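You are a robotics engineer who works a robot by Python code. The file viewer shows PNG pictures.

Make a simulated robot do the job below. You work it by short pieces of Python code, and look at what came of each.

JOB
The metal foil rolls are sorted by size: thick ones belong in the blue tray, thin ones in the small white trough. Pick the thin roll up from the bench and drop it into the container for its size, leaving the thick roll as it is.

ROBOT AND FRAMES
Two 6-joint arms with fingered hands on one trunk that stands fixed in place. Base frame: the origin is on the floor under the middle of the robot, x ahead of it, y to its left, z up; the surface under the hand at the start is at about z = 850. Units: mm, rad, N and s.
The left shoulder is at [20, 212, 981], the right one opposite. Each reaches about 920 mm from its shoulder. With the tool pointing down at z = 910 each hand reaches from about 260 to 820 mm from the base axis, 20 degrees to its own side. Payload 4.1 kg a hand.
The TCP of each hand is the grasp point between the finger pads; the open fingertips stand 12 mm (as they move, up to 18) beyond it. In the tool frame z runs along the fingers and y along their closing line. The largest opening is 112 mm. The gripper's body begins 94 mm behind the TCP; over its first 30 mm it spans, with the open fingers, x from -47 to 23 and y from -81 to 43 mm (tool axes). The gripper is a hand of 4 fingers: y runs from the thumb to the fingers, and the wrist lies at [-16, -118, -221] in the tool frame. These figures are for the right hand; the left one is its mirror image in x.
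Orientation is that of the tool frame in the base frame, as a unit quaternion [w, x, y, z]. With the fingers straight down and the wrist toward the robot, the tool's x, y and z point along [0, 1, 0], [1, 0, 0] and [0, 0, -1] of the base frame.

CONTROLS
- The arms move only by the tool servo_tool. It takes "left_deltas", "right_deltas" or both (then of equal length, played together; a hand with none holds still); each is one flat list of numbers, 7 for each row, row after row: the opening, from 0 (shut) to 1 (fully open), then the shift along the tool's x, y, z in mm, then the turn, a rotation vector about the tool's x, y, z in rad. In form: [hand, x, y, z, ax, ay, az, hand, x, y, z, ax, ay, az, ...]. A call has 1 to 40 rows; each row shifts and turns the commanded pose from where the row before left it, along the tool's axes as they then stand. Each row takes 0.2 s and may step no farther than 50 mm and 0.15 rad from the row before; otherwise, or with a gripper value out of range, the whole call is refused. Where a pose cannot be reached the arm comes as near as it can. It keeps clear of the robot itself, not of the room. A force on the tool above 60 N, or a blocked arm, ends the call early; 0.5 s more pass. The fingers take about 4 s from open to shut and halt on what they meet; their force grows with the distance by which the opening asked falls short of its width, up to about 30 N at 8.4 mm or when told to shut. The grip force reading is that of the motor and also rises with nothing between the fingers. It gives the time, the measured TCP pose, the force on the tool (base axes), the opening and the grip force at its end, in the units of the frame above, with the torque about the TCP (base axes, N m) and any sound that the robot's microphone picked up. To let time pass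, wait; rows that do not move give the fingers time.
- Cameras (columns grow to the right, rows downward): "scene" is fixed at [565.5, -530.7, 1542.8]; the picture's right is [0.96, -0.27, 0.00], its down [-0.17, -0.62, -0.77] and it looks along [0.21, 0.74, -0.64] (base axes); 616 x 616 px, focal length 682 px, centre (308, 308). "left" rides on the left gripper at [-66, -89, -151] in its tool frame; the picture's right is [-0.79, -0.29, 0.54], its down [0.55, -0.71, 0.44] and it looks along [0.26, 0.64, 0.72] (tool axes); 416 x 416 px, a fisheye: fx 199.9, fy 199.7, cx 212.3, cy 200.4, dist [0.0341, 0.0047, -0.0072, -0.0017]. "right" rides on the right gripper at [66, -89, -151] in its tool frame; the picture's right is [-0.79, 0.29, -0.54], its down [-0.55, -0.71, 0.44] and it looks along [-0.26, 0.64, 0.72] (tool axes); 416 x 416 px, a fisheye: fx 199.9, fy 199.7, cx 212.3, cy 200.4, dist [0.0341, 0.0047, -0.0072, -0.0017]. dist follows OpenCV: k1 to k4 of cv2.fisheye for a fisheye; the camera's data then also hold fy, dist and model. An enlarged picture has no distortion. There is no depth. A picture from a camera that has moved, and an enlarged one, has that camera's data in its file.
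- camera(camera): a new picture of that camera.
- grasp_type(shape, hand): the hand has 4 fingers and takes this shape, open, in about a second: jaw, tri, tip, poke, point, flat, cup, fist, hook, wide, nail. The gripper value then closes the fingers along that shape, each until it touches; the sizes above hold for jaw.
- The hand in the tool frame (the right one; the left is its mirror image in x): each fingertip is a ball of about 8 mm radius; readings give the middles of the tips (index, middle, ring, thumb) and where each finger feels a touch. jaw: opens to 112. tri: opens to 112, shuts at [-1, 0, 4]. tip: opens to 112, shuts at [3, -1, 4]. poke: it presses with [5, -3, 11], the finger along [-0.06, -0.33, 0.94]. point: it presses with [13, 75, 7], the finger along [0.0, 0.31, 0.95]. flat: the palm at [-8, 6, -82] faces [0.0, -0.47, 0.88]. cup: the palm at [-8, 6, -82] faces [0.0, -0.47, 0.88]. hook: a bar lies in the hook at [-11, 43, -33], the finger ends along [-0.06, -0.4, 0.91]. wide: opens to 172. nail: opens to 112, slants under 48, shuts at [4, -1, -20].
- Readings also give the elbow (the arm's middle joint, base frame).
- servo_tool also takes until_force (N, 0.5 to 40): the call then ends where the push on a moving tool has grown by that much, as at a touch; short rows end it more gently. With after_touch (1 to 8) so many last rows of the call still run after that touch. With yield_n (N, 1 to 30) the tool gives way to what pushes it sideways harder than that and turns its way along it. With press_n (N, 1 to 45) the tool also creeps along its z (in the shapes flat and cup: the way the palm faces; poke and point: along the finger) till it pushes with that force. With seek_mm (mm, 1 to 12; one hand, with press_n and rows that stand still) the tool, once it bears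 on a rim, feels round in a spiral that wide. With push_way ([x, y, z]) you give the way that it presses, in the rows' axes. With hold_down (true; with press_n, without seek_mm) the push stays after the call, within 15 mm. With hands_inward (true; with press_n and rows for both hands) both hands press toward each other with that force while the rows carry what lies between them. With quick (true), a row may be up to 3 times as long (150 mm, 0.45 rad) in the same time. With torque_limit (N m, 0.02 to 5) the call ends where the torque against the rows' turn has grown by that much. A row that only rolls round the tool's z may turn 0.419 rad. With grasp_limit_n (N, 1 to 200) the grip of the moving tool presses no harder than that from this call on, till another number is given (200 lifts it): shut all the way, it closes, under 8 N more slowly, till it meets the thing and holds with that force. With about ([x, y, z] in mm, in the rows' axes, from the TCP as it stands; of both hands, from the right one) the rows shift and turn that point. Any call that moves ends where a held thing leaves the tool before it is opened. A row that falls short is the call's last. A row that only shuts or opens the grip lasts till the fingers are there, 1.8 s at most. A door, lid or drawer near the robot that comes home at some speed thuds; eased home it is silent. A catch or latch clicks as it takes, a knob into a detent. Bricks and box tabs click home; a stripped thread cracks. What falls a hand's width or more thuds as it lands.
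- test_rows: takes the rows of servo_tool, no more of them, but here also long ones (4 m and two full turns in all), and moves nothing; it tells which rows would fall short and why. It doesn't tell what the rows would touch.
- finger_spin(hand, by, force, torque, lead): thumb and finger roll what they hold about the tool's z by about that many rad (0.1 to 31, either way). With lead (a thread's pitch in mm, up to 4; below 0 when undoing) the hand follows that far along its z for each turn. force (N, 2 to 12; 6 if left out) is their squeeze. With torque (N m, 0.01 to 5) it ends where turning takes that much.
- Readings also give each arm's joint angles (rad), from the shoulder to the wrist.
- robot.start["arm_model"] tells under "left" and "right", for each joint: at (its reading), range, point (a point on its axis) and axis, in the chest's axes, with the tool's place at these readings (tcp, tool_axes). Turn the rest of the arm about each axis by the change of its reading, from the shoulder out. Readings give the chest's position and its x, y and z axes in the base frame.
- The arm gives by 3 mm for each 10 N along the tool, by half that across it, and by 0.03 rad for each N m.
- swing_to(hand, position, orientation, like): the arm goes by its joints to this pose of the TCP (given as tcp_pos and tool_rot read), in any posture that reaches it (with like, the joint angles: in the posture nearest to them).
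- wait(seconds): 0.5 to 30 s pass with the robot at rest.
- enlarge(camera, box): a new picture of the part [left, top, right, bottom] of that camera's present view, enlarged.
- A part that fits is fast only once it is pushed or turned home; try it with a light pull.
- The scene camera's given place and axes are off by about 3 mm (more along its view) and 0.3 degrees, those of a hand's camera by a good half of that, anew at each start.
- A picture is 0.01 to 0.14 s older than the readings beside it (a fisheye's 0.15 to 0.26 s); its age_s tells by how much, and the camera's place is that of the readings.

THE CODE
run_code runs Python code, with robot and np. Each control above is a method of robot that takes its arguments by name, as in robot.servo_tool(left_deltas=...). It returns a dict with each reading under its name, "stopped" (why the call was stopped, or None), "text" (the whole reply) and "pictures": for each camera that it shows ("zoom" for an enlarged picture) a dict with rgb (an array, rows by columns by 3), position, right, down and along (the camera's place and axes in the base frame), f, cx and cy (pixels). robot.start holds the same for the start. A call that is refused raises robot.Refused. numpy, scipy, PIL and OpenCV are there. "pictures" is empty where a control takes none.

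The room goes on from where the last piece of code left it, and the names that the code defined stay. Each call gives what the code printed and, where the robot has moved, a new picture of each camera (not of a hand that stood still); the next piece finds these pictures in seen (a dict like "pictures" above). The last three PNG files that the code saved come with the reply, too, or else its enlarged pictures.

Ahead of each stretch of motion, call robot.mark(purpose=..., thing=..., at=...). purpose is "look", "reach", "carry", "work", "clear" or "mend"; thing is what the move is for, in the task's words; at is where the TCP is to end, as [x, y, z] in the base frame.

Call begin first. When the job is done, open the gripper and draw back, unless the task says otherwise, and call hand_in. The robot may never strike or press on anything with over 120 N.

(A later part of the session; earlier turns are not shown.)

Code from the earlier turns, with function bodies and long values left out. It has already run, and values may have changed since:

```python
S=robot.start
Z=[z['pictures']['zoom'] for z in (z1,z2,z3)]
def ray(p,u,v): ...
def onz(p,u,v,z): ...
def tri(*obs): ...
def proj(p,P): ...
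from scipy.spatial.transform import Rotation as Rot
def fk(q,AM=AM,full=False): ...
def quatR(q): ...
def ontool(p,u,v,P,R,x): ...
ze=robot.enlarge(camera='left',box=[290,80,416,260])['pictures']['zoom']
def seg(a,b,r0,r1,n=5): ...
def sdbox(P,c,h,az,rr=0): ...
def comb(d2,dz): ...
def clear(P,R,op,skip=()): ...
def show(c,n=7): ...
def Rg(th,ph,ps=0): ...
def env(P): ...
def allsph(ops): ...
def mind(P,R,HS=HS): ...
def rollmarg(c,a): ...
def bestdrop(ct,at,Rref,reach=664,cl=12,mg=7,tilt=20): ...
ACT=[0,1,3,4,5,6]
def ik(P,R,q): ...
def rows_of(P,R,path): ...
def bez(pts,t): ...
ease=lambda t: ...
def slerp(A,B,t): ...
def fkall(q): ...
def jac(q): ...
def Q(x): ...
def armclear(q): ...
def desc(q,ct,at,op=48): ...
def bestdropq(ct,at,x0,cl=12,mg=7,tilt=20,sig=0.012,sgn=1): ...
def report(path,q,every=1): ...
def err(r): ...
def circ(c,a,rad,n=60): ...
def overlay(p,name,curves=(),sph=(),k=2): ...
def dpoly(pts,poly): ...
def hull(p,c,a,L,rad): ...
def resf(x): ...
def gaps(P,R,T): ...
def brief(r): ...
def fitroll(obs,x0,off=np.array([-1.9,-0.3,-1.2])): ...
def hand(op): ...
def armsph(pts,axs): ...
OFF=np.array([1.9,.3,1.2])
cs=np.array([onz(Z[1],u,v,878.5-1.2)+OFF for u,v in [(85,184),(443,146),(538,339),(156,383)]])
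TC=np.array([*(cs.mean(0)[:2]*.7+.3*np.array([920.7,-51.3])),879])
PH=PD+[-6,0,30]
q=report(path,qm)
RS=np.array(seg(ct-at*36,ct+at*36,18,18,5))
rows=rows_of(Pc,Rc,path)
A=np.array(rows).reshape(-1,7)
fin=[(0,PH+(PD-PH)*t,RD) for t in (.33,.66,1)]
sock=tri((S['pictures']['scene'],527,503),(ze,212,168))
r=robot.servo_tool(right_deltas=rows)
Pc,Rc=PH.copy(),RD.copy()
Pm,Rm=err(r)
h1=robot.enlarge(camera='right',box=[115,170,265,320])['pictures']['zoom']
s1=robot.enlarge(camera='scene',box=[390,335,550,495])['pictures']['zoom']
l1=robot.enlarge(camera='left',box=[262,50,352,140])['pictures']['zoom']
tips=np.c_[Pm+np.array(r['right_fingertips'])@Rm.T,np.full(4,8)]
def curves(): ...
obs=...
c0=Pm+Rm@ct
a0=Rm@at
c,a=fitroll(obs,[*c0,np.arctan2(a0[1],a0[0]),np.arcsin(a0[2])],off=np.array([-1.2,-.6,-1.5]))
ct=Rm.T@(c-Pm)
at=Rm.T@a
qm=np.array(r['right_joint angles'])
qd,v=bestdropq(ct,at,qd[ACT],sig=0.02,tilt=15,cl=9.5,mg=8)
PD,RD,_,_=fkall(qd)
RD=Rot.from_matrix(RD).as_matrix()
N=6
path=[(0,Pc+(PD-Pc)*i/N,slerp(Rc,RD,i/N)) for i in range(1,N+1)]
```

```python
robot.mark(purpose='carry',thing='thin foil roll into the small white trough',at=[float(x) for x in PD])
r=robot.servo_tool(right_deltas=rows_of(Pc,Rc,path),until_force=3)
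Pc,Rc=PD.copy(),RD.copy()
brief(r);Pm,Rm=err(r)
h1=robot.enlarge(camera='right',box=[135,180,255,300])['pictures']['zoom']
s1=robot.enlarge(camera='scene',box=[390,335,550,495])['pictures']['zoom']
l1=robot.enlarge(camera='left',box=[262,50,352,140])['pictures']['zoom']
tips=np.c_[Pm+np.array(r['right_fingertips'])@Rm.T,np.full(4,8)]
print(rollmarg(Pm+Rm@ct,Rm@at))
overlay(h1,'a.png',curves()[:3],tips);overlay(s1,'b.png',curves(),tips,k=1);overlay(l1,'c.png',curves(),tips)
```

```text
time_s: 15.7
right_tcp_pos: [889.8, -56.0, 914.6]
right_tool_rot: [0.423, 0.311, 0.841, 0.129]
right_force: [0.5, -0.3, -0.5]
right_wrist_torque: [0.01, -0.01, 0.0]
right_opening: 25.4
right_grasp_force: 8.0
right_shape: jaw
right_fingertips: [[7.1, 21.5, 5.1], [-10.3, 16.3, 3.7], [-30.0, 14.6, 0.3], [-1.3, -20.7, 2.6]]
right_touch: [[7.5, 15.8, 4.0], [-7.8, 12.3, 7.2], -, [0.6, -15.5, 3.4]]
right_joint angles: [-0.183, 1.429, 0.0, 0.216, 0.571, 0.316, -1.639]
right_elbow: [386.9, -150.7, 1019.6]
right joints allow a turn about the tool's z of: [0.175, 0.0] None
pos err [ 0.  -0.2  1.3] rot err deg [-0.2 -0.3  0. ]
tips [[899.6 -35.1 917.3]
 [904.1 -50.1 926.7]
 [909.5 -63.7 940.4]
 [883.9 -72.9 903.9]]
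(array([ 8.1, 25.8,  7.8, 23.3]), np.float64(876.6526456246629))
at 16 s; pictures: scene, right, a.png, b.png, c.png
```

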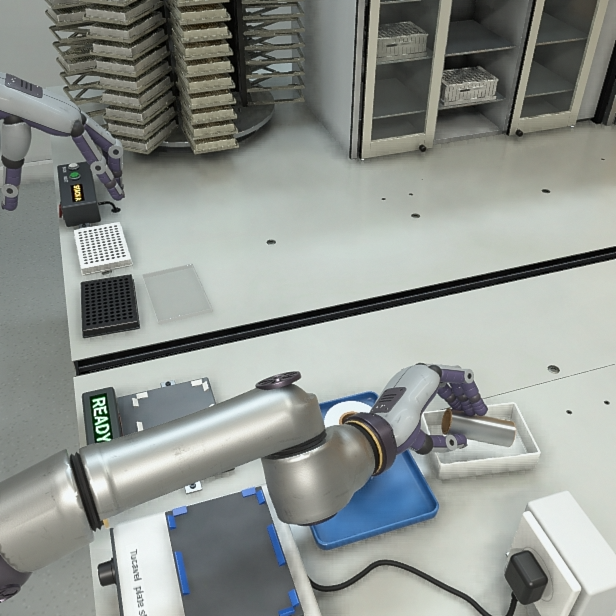

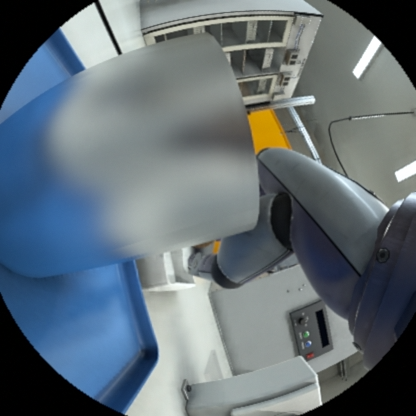

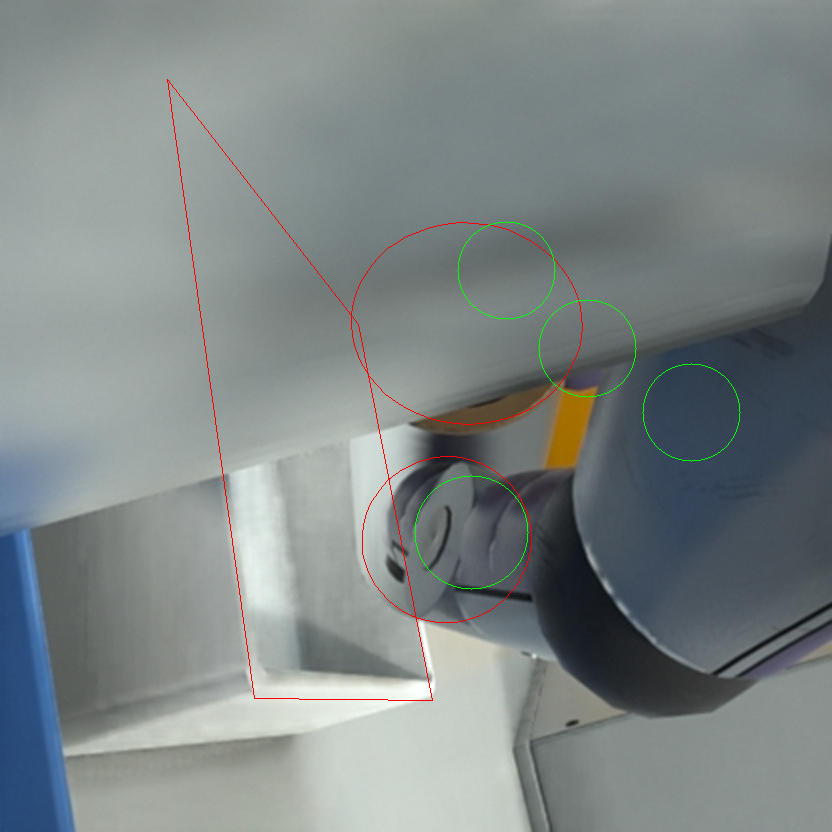

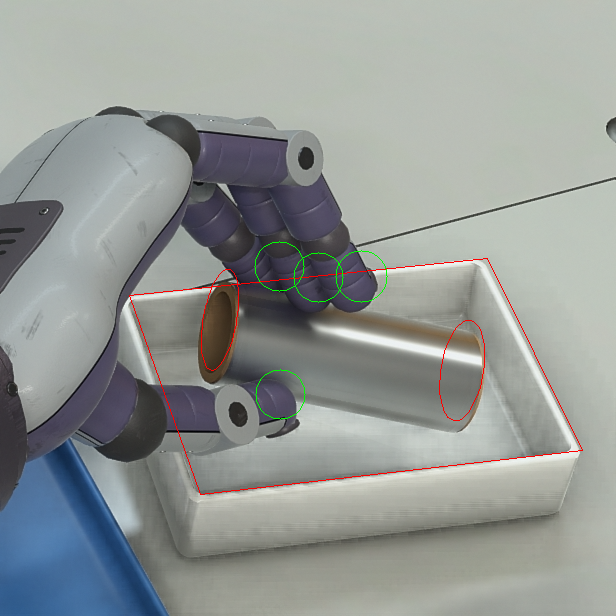

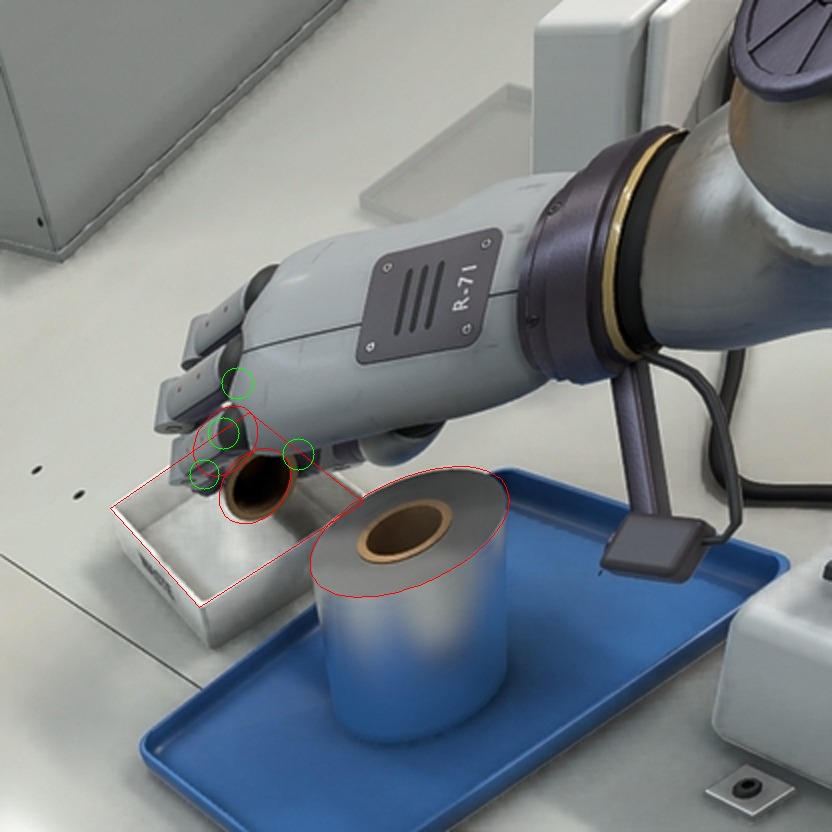

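```python
robot.mark(purpose='clear',thing='let the thin foil roll drop into the white trough',at=[float(x) for x in PD])
r=robot.servo_tool(right_deltas=[52/112,0,0,0,0,0,0]*2)
brief(r);Pm,Rm=err(r)
s1=robot.enlarge(camera='scene',box=[390,335,550,495])['pictures']['zoom']
l1=robot.enlarge(camera='left',box=[262,50,352,140])['pictures']['zoom']
overlay(s1,'b.png',k=1);overlay(l1,'c.png')
```

```text
time_s: 17.3
right_tcp_pos: [889.7, -55.7, 914.3]
right_tool_rot: [0.423, 0.311, 0.841, 0.129]
right_force: [0.3, -0.6, -0.2]
right_mean force: [0.03, 0.0, -0.01]
right_wrist_torque: [0.0, -0.03, 0.01]
right_opening: 51.2
right_grasp_force: 0.1
right_shape: jaw
right_fingertips: [[9.2, 32.7, 4.3], [-10.9, 33.8, 3.9], [-31.0, 33.6, -0.5], [-0.7, -34.4, 2.7]]
right_joint angles: [-0.185, 1.429, 0.0, 0.216, 0.571, 0.316, -1.639]
right_elbow: [386.9, -150.7, 1019.6]
right joints allow a turn about the tool's z of: [0.175, 0.0] None
pos err [-0.1  0.1  1. ] rot err deg [-0.2 -0.3  0. ]
tips [[902.5 -24.8 921.6]
 [911.7 -36.6 935. ]
 [917.1 -49.3 950.3]
 [877.9 -82.9 896.6]]
at 17 s; pictures: scene, right, b.png, c.png
```

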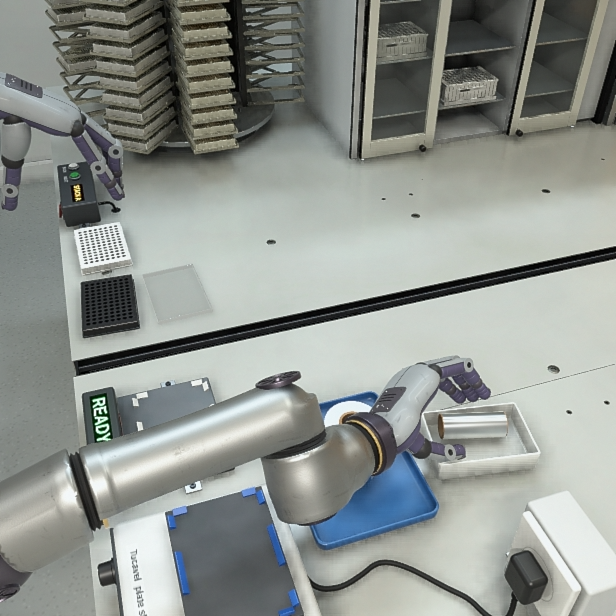

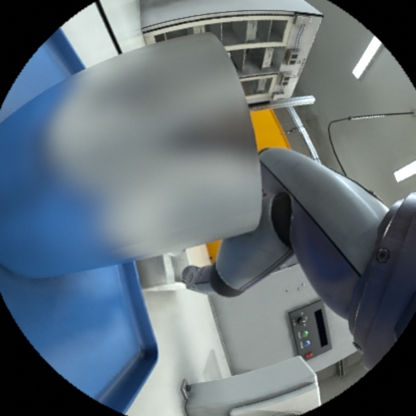

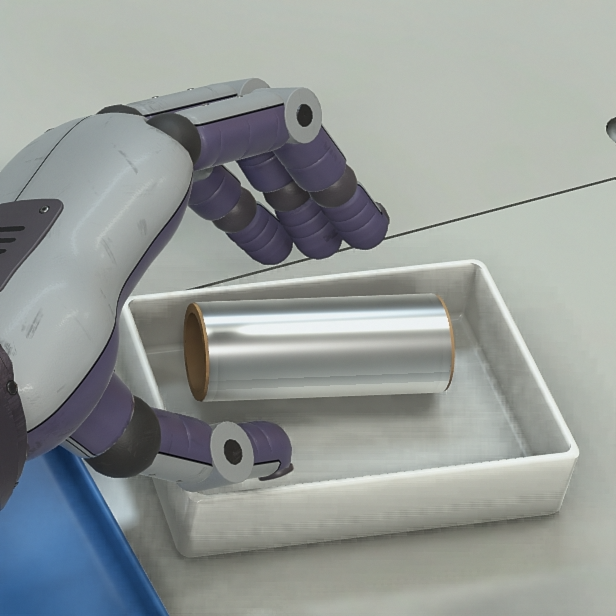

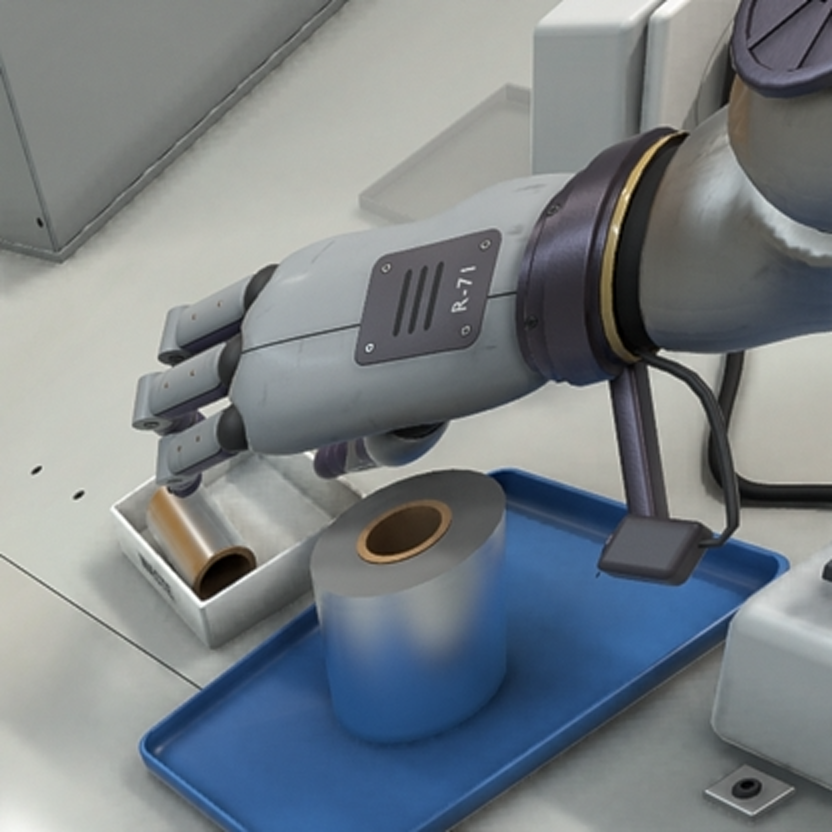

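```python
PE=np.array([825.,-65,1085])
N=11
path=[]
for i in range(1,N+1):
    s=ease(i/N)
    path.append((52/112+(1-52/112)*np.clip((i-3)/(N-3),0,1),bez([Pc,Pc+[-10,0,60],PE+[35,5,-45],PE],s),Rc))
qm=np.array(r['right_joint angles'])
report(path,qm)
rows=rows_of(Pc,Rc,path)
t=robot.test_rows(right_deltas=rows)['text'];print(t)
q=qm;ok=True
for g,p,R_ in path:
    q2,e=ik(p,R_,q)
    ok&=e<.5 and np.abs(q2-q).max()<.4 and min(clear(p,R_,g*112).values())>9 and min(armclear(q2)[0].values())>18
    q=q2
print(ok)
if ok and 'every row is in reach' in t:
    robot.mark(purpose='clear',thing='draw back from the white trough',at=[float(x) for x in PE])
    r=robot.servo_tool(right_deltas=rows);Pc=PE.copy();brief(r)
    s1=robot.enlarge(camera='scene',box=[400,365,560,525])['pictures']['zoom']
    s2=robot.enlarge(camera='scene',box=[260,340,480,560])['pictures']['zoom']
    l1=robot.enlarge(camera='left',box=[245,70,345,170])['pictures']['zoom']
    overlay(s1,'a.png',k=1);overlay(s2,'b.png',k=1);overlay(l1,'c.png')
```

```text
0 [889.1 -55.8 917.5] [-0.19, 1.43, 0.2, 0.54, 0.33, -1.6] err 0.0 sig 0.035 th-trough 12, th-thick 12, cam-thick 18 arm 24
1 [887.  -55.9 929.1] [-0.19, 1.38, 0.27, 0.56, 0.31, -1.62] err 0.0 sig 0.055 cam-shaker 19, cam-thick 20, th-thick 20 arm 34
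2 [883.3 -56.2 946.6] [-0.2, 1.33, 0.35, 0.56, 0.29, -1.63] err 0.0 sig 0.073 cam-shaker 22, cam-thick 28, th-thick 32 arm 51
3 [878.  -56.9 968.4] [-0.21, 1.26, 0.42, 0.55, 0.27, -1.61] err 0.0 sig 0.087 cam-shaker 34, cam-thick 44, th-thick 46 arm 72
4 [870.9 -57.9 992.5] [-0.23, 1.2, 0.5, 0.52, 0.26, -1.58] err 0.0 sig 0.097 cam-shaker 53, th-thick 63, cam-thick 66 arm 95
5 [ 862.3  -59.3 1016.8] [-0.25, 1.13, 0.57, 0.48, 0.24, -1.54] err 0.0 sig 0.104 cam-shaker 75, th-thick 77, cam-thick 91 arm 119
6 [ 852.6  -60.8 1039.3] [-0.26, 1.07, 0.64, 0.45, 0.23, -1.5] err 0.0 sig 0.107 th-thick 91, cam-shaker 97, cam-thick 115 arm 142
7 [ 842.7  -62.4 1058.4] [-0.27, 1.01, 0.71, 0.41, 0.21, -1.46] err 0.0 sig 0.106 th-thick 103, cam-shaker 116, cam-thick 136 arm 161
8 [ 833.8  -63.7 1072.8] [-0.28, 0.96, 0.77, 0.38, 0.2, -1.43] err 0.0 sig 0.103 th-thick 112, cam-shaker 130, cam-thick 153 arm 175
9 [ 827.4  -64.7 1081.8] [-0.29, 0.93, 0.81, 0.37, 0.19, -1.41] err 0.0 sig 0.099 th-thick 118, cam-shaker 139, cam-thick 164 arm 184
10 [ 825.  -65. 1085.] [-0.29, 0.92, 0.82, 0.36, 0.18, -1.4] err 0.0 sig 0.098 th-thick 120, cam-shaker 142, cam-thick 168 arm 188
every row is in reach
right fingertips at the last pose, as now bent (base frame): [[838.0, -34.0, 1094.0], [847.0, -46.0, 1107.0], [853.0, -58.0, 1122.0], [813.0, -92.0, 1067.0]]
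True
time_s: 19.9
right_tcp_pos: [824.8, -63.8, 1086.8]
right_tool_rot: [0.423, 0.311, 0.841, 0.129]
right_force: [1.0, -0.3, 0.5]
right_wrist_torque: [0.01, 0.01, -0.02]
right_opening: 105.0
right_grasp_force: 0.0
right_shape: jaw
right_fingertips: [[12.7, 60.1, 4.1], [-11.2, 62.7, 3.9], [-34.1, 63.6, 1.0], [-0.6, -64.3, 1.5]]
right_joint angles: [-0.297, 0.92, 0.0, 0.822, 0.365, 0.18, -1.412]
right_elbow: [323.7, -192.4, 1197.8]
right joints allow a turn about the tool's z of: [0.0, -0.349] None
at 20 s; pictures: scene, right, a.png, b.png, c.png
```

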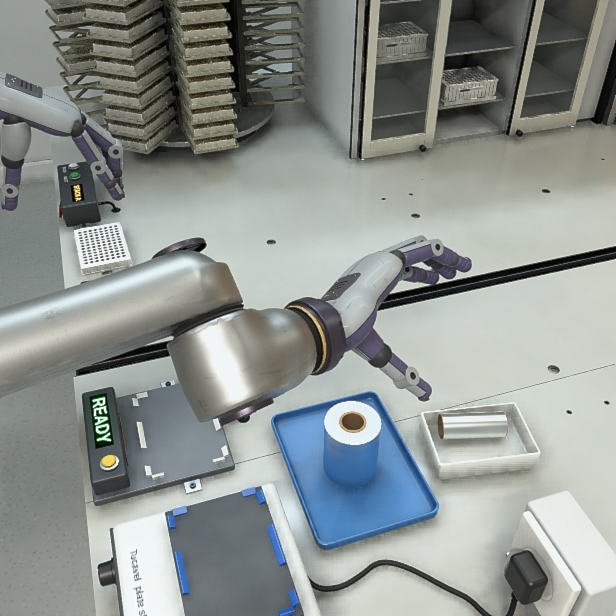

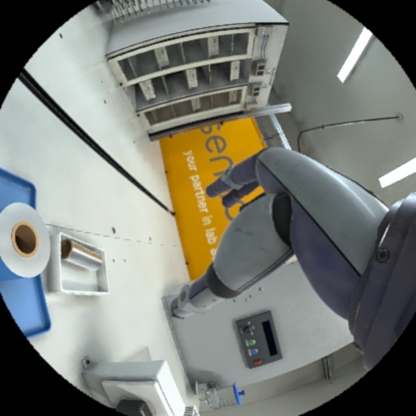

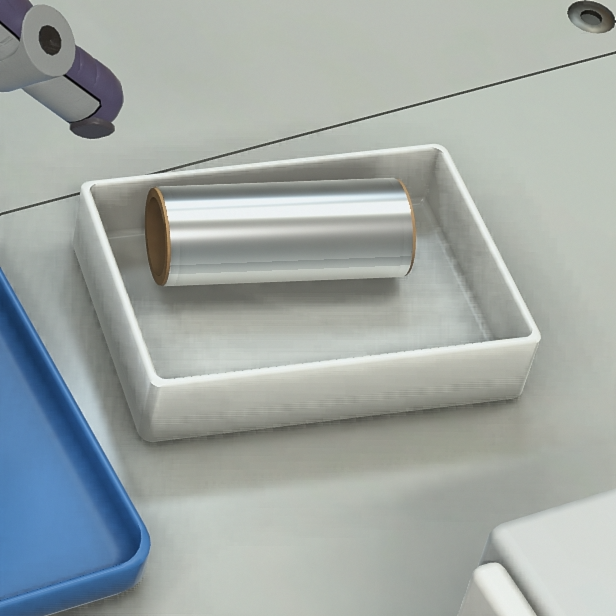

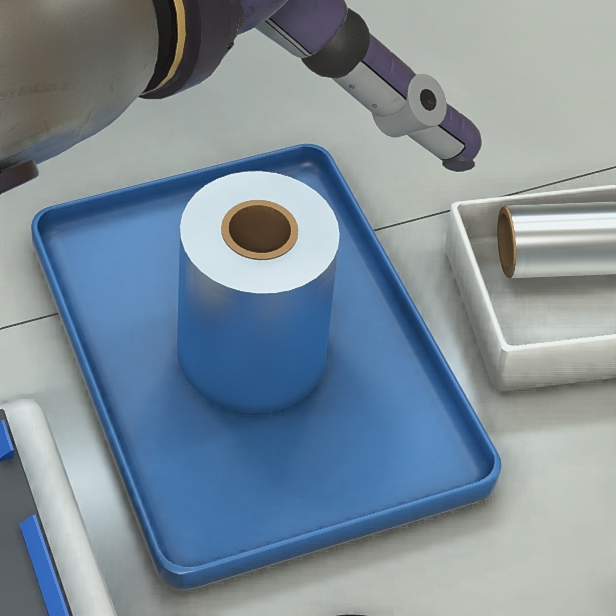

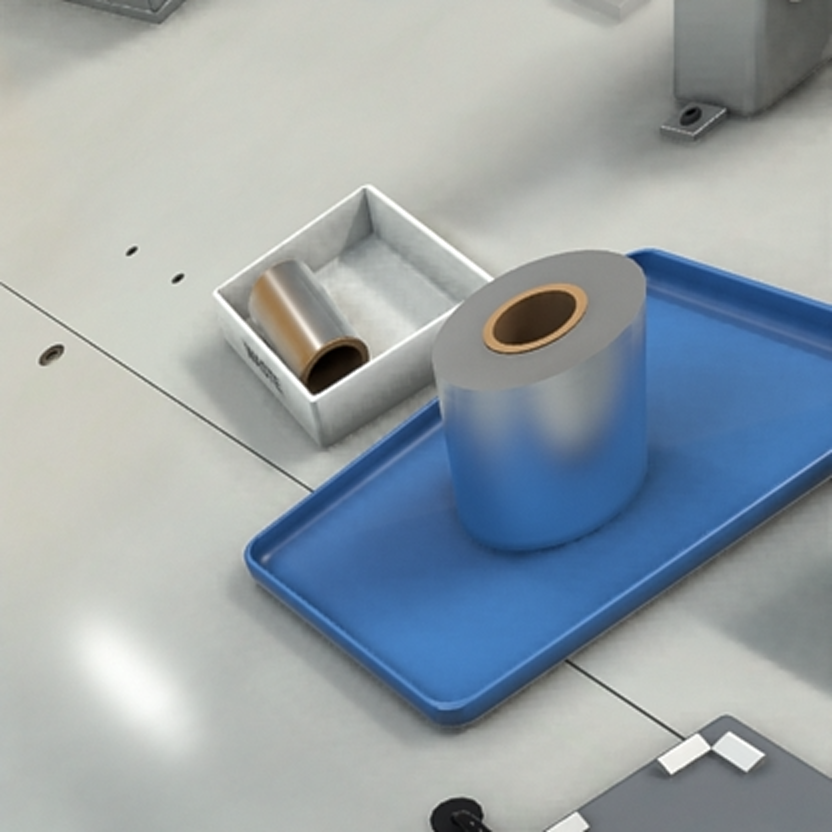

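Request:
hand_in()

```text
Handed in.
```

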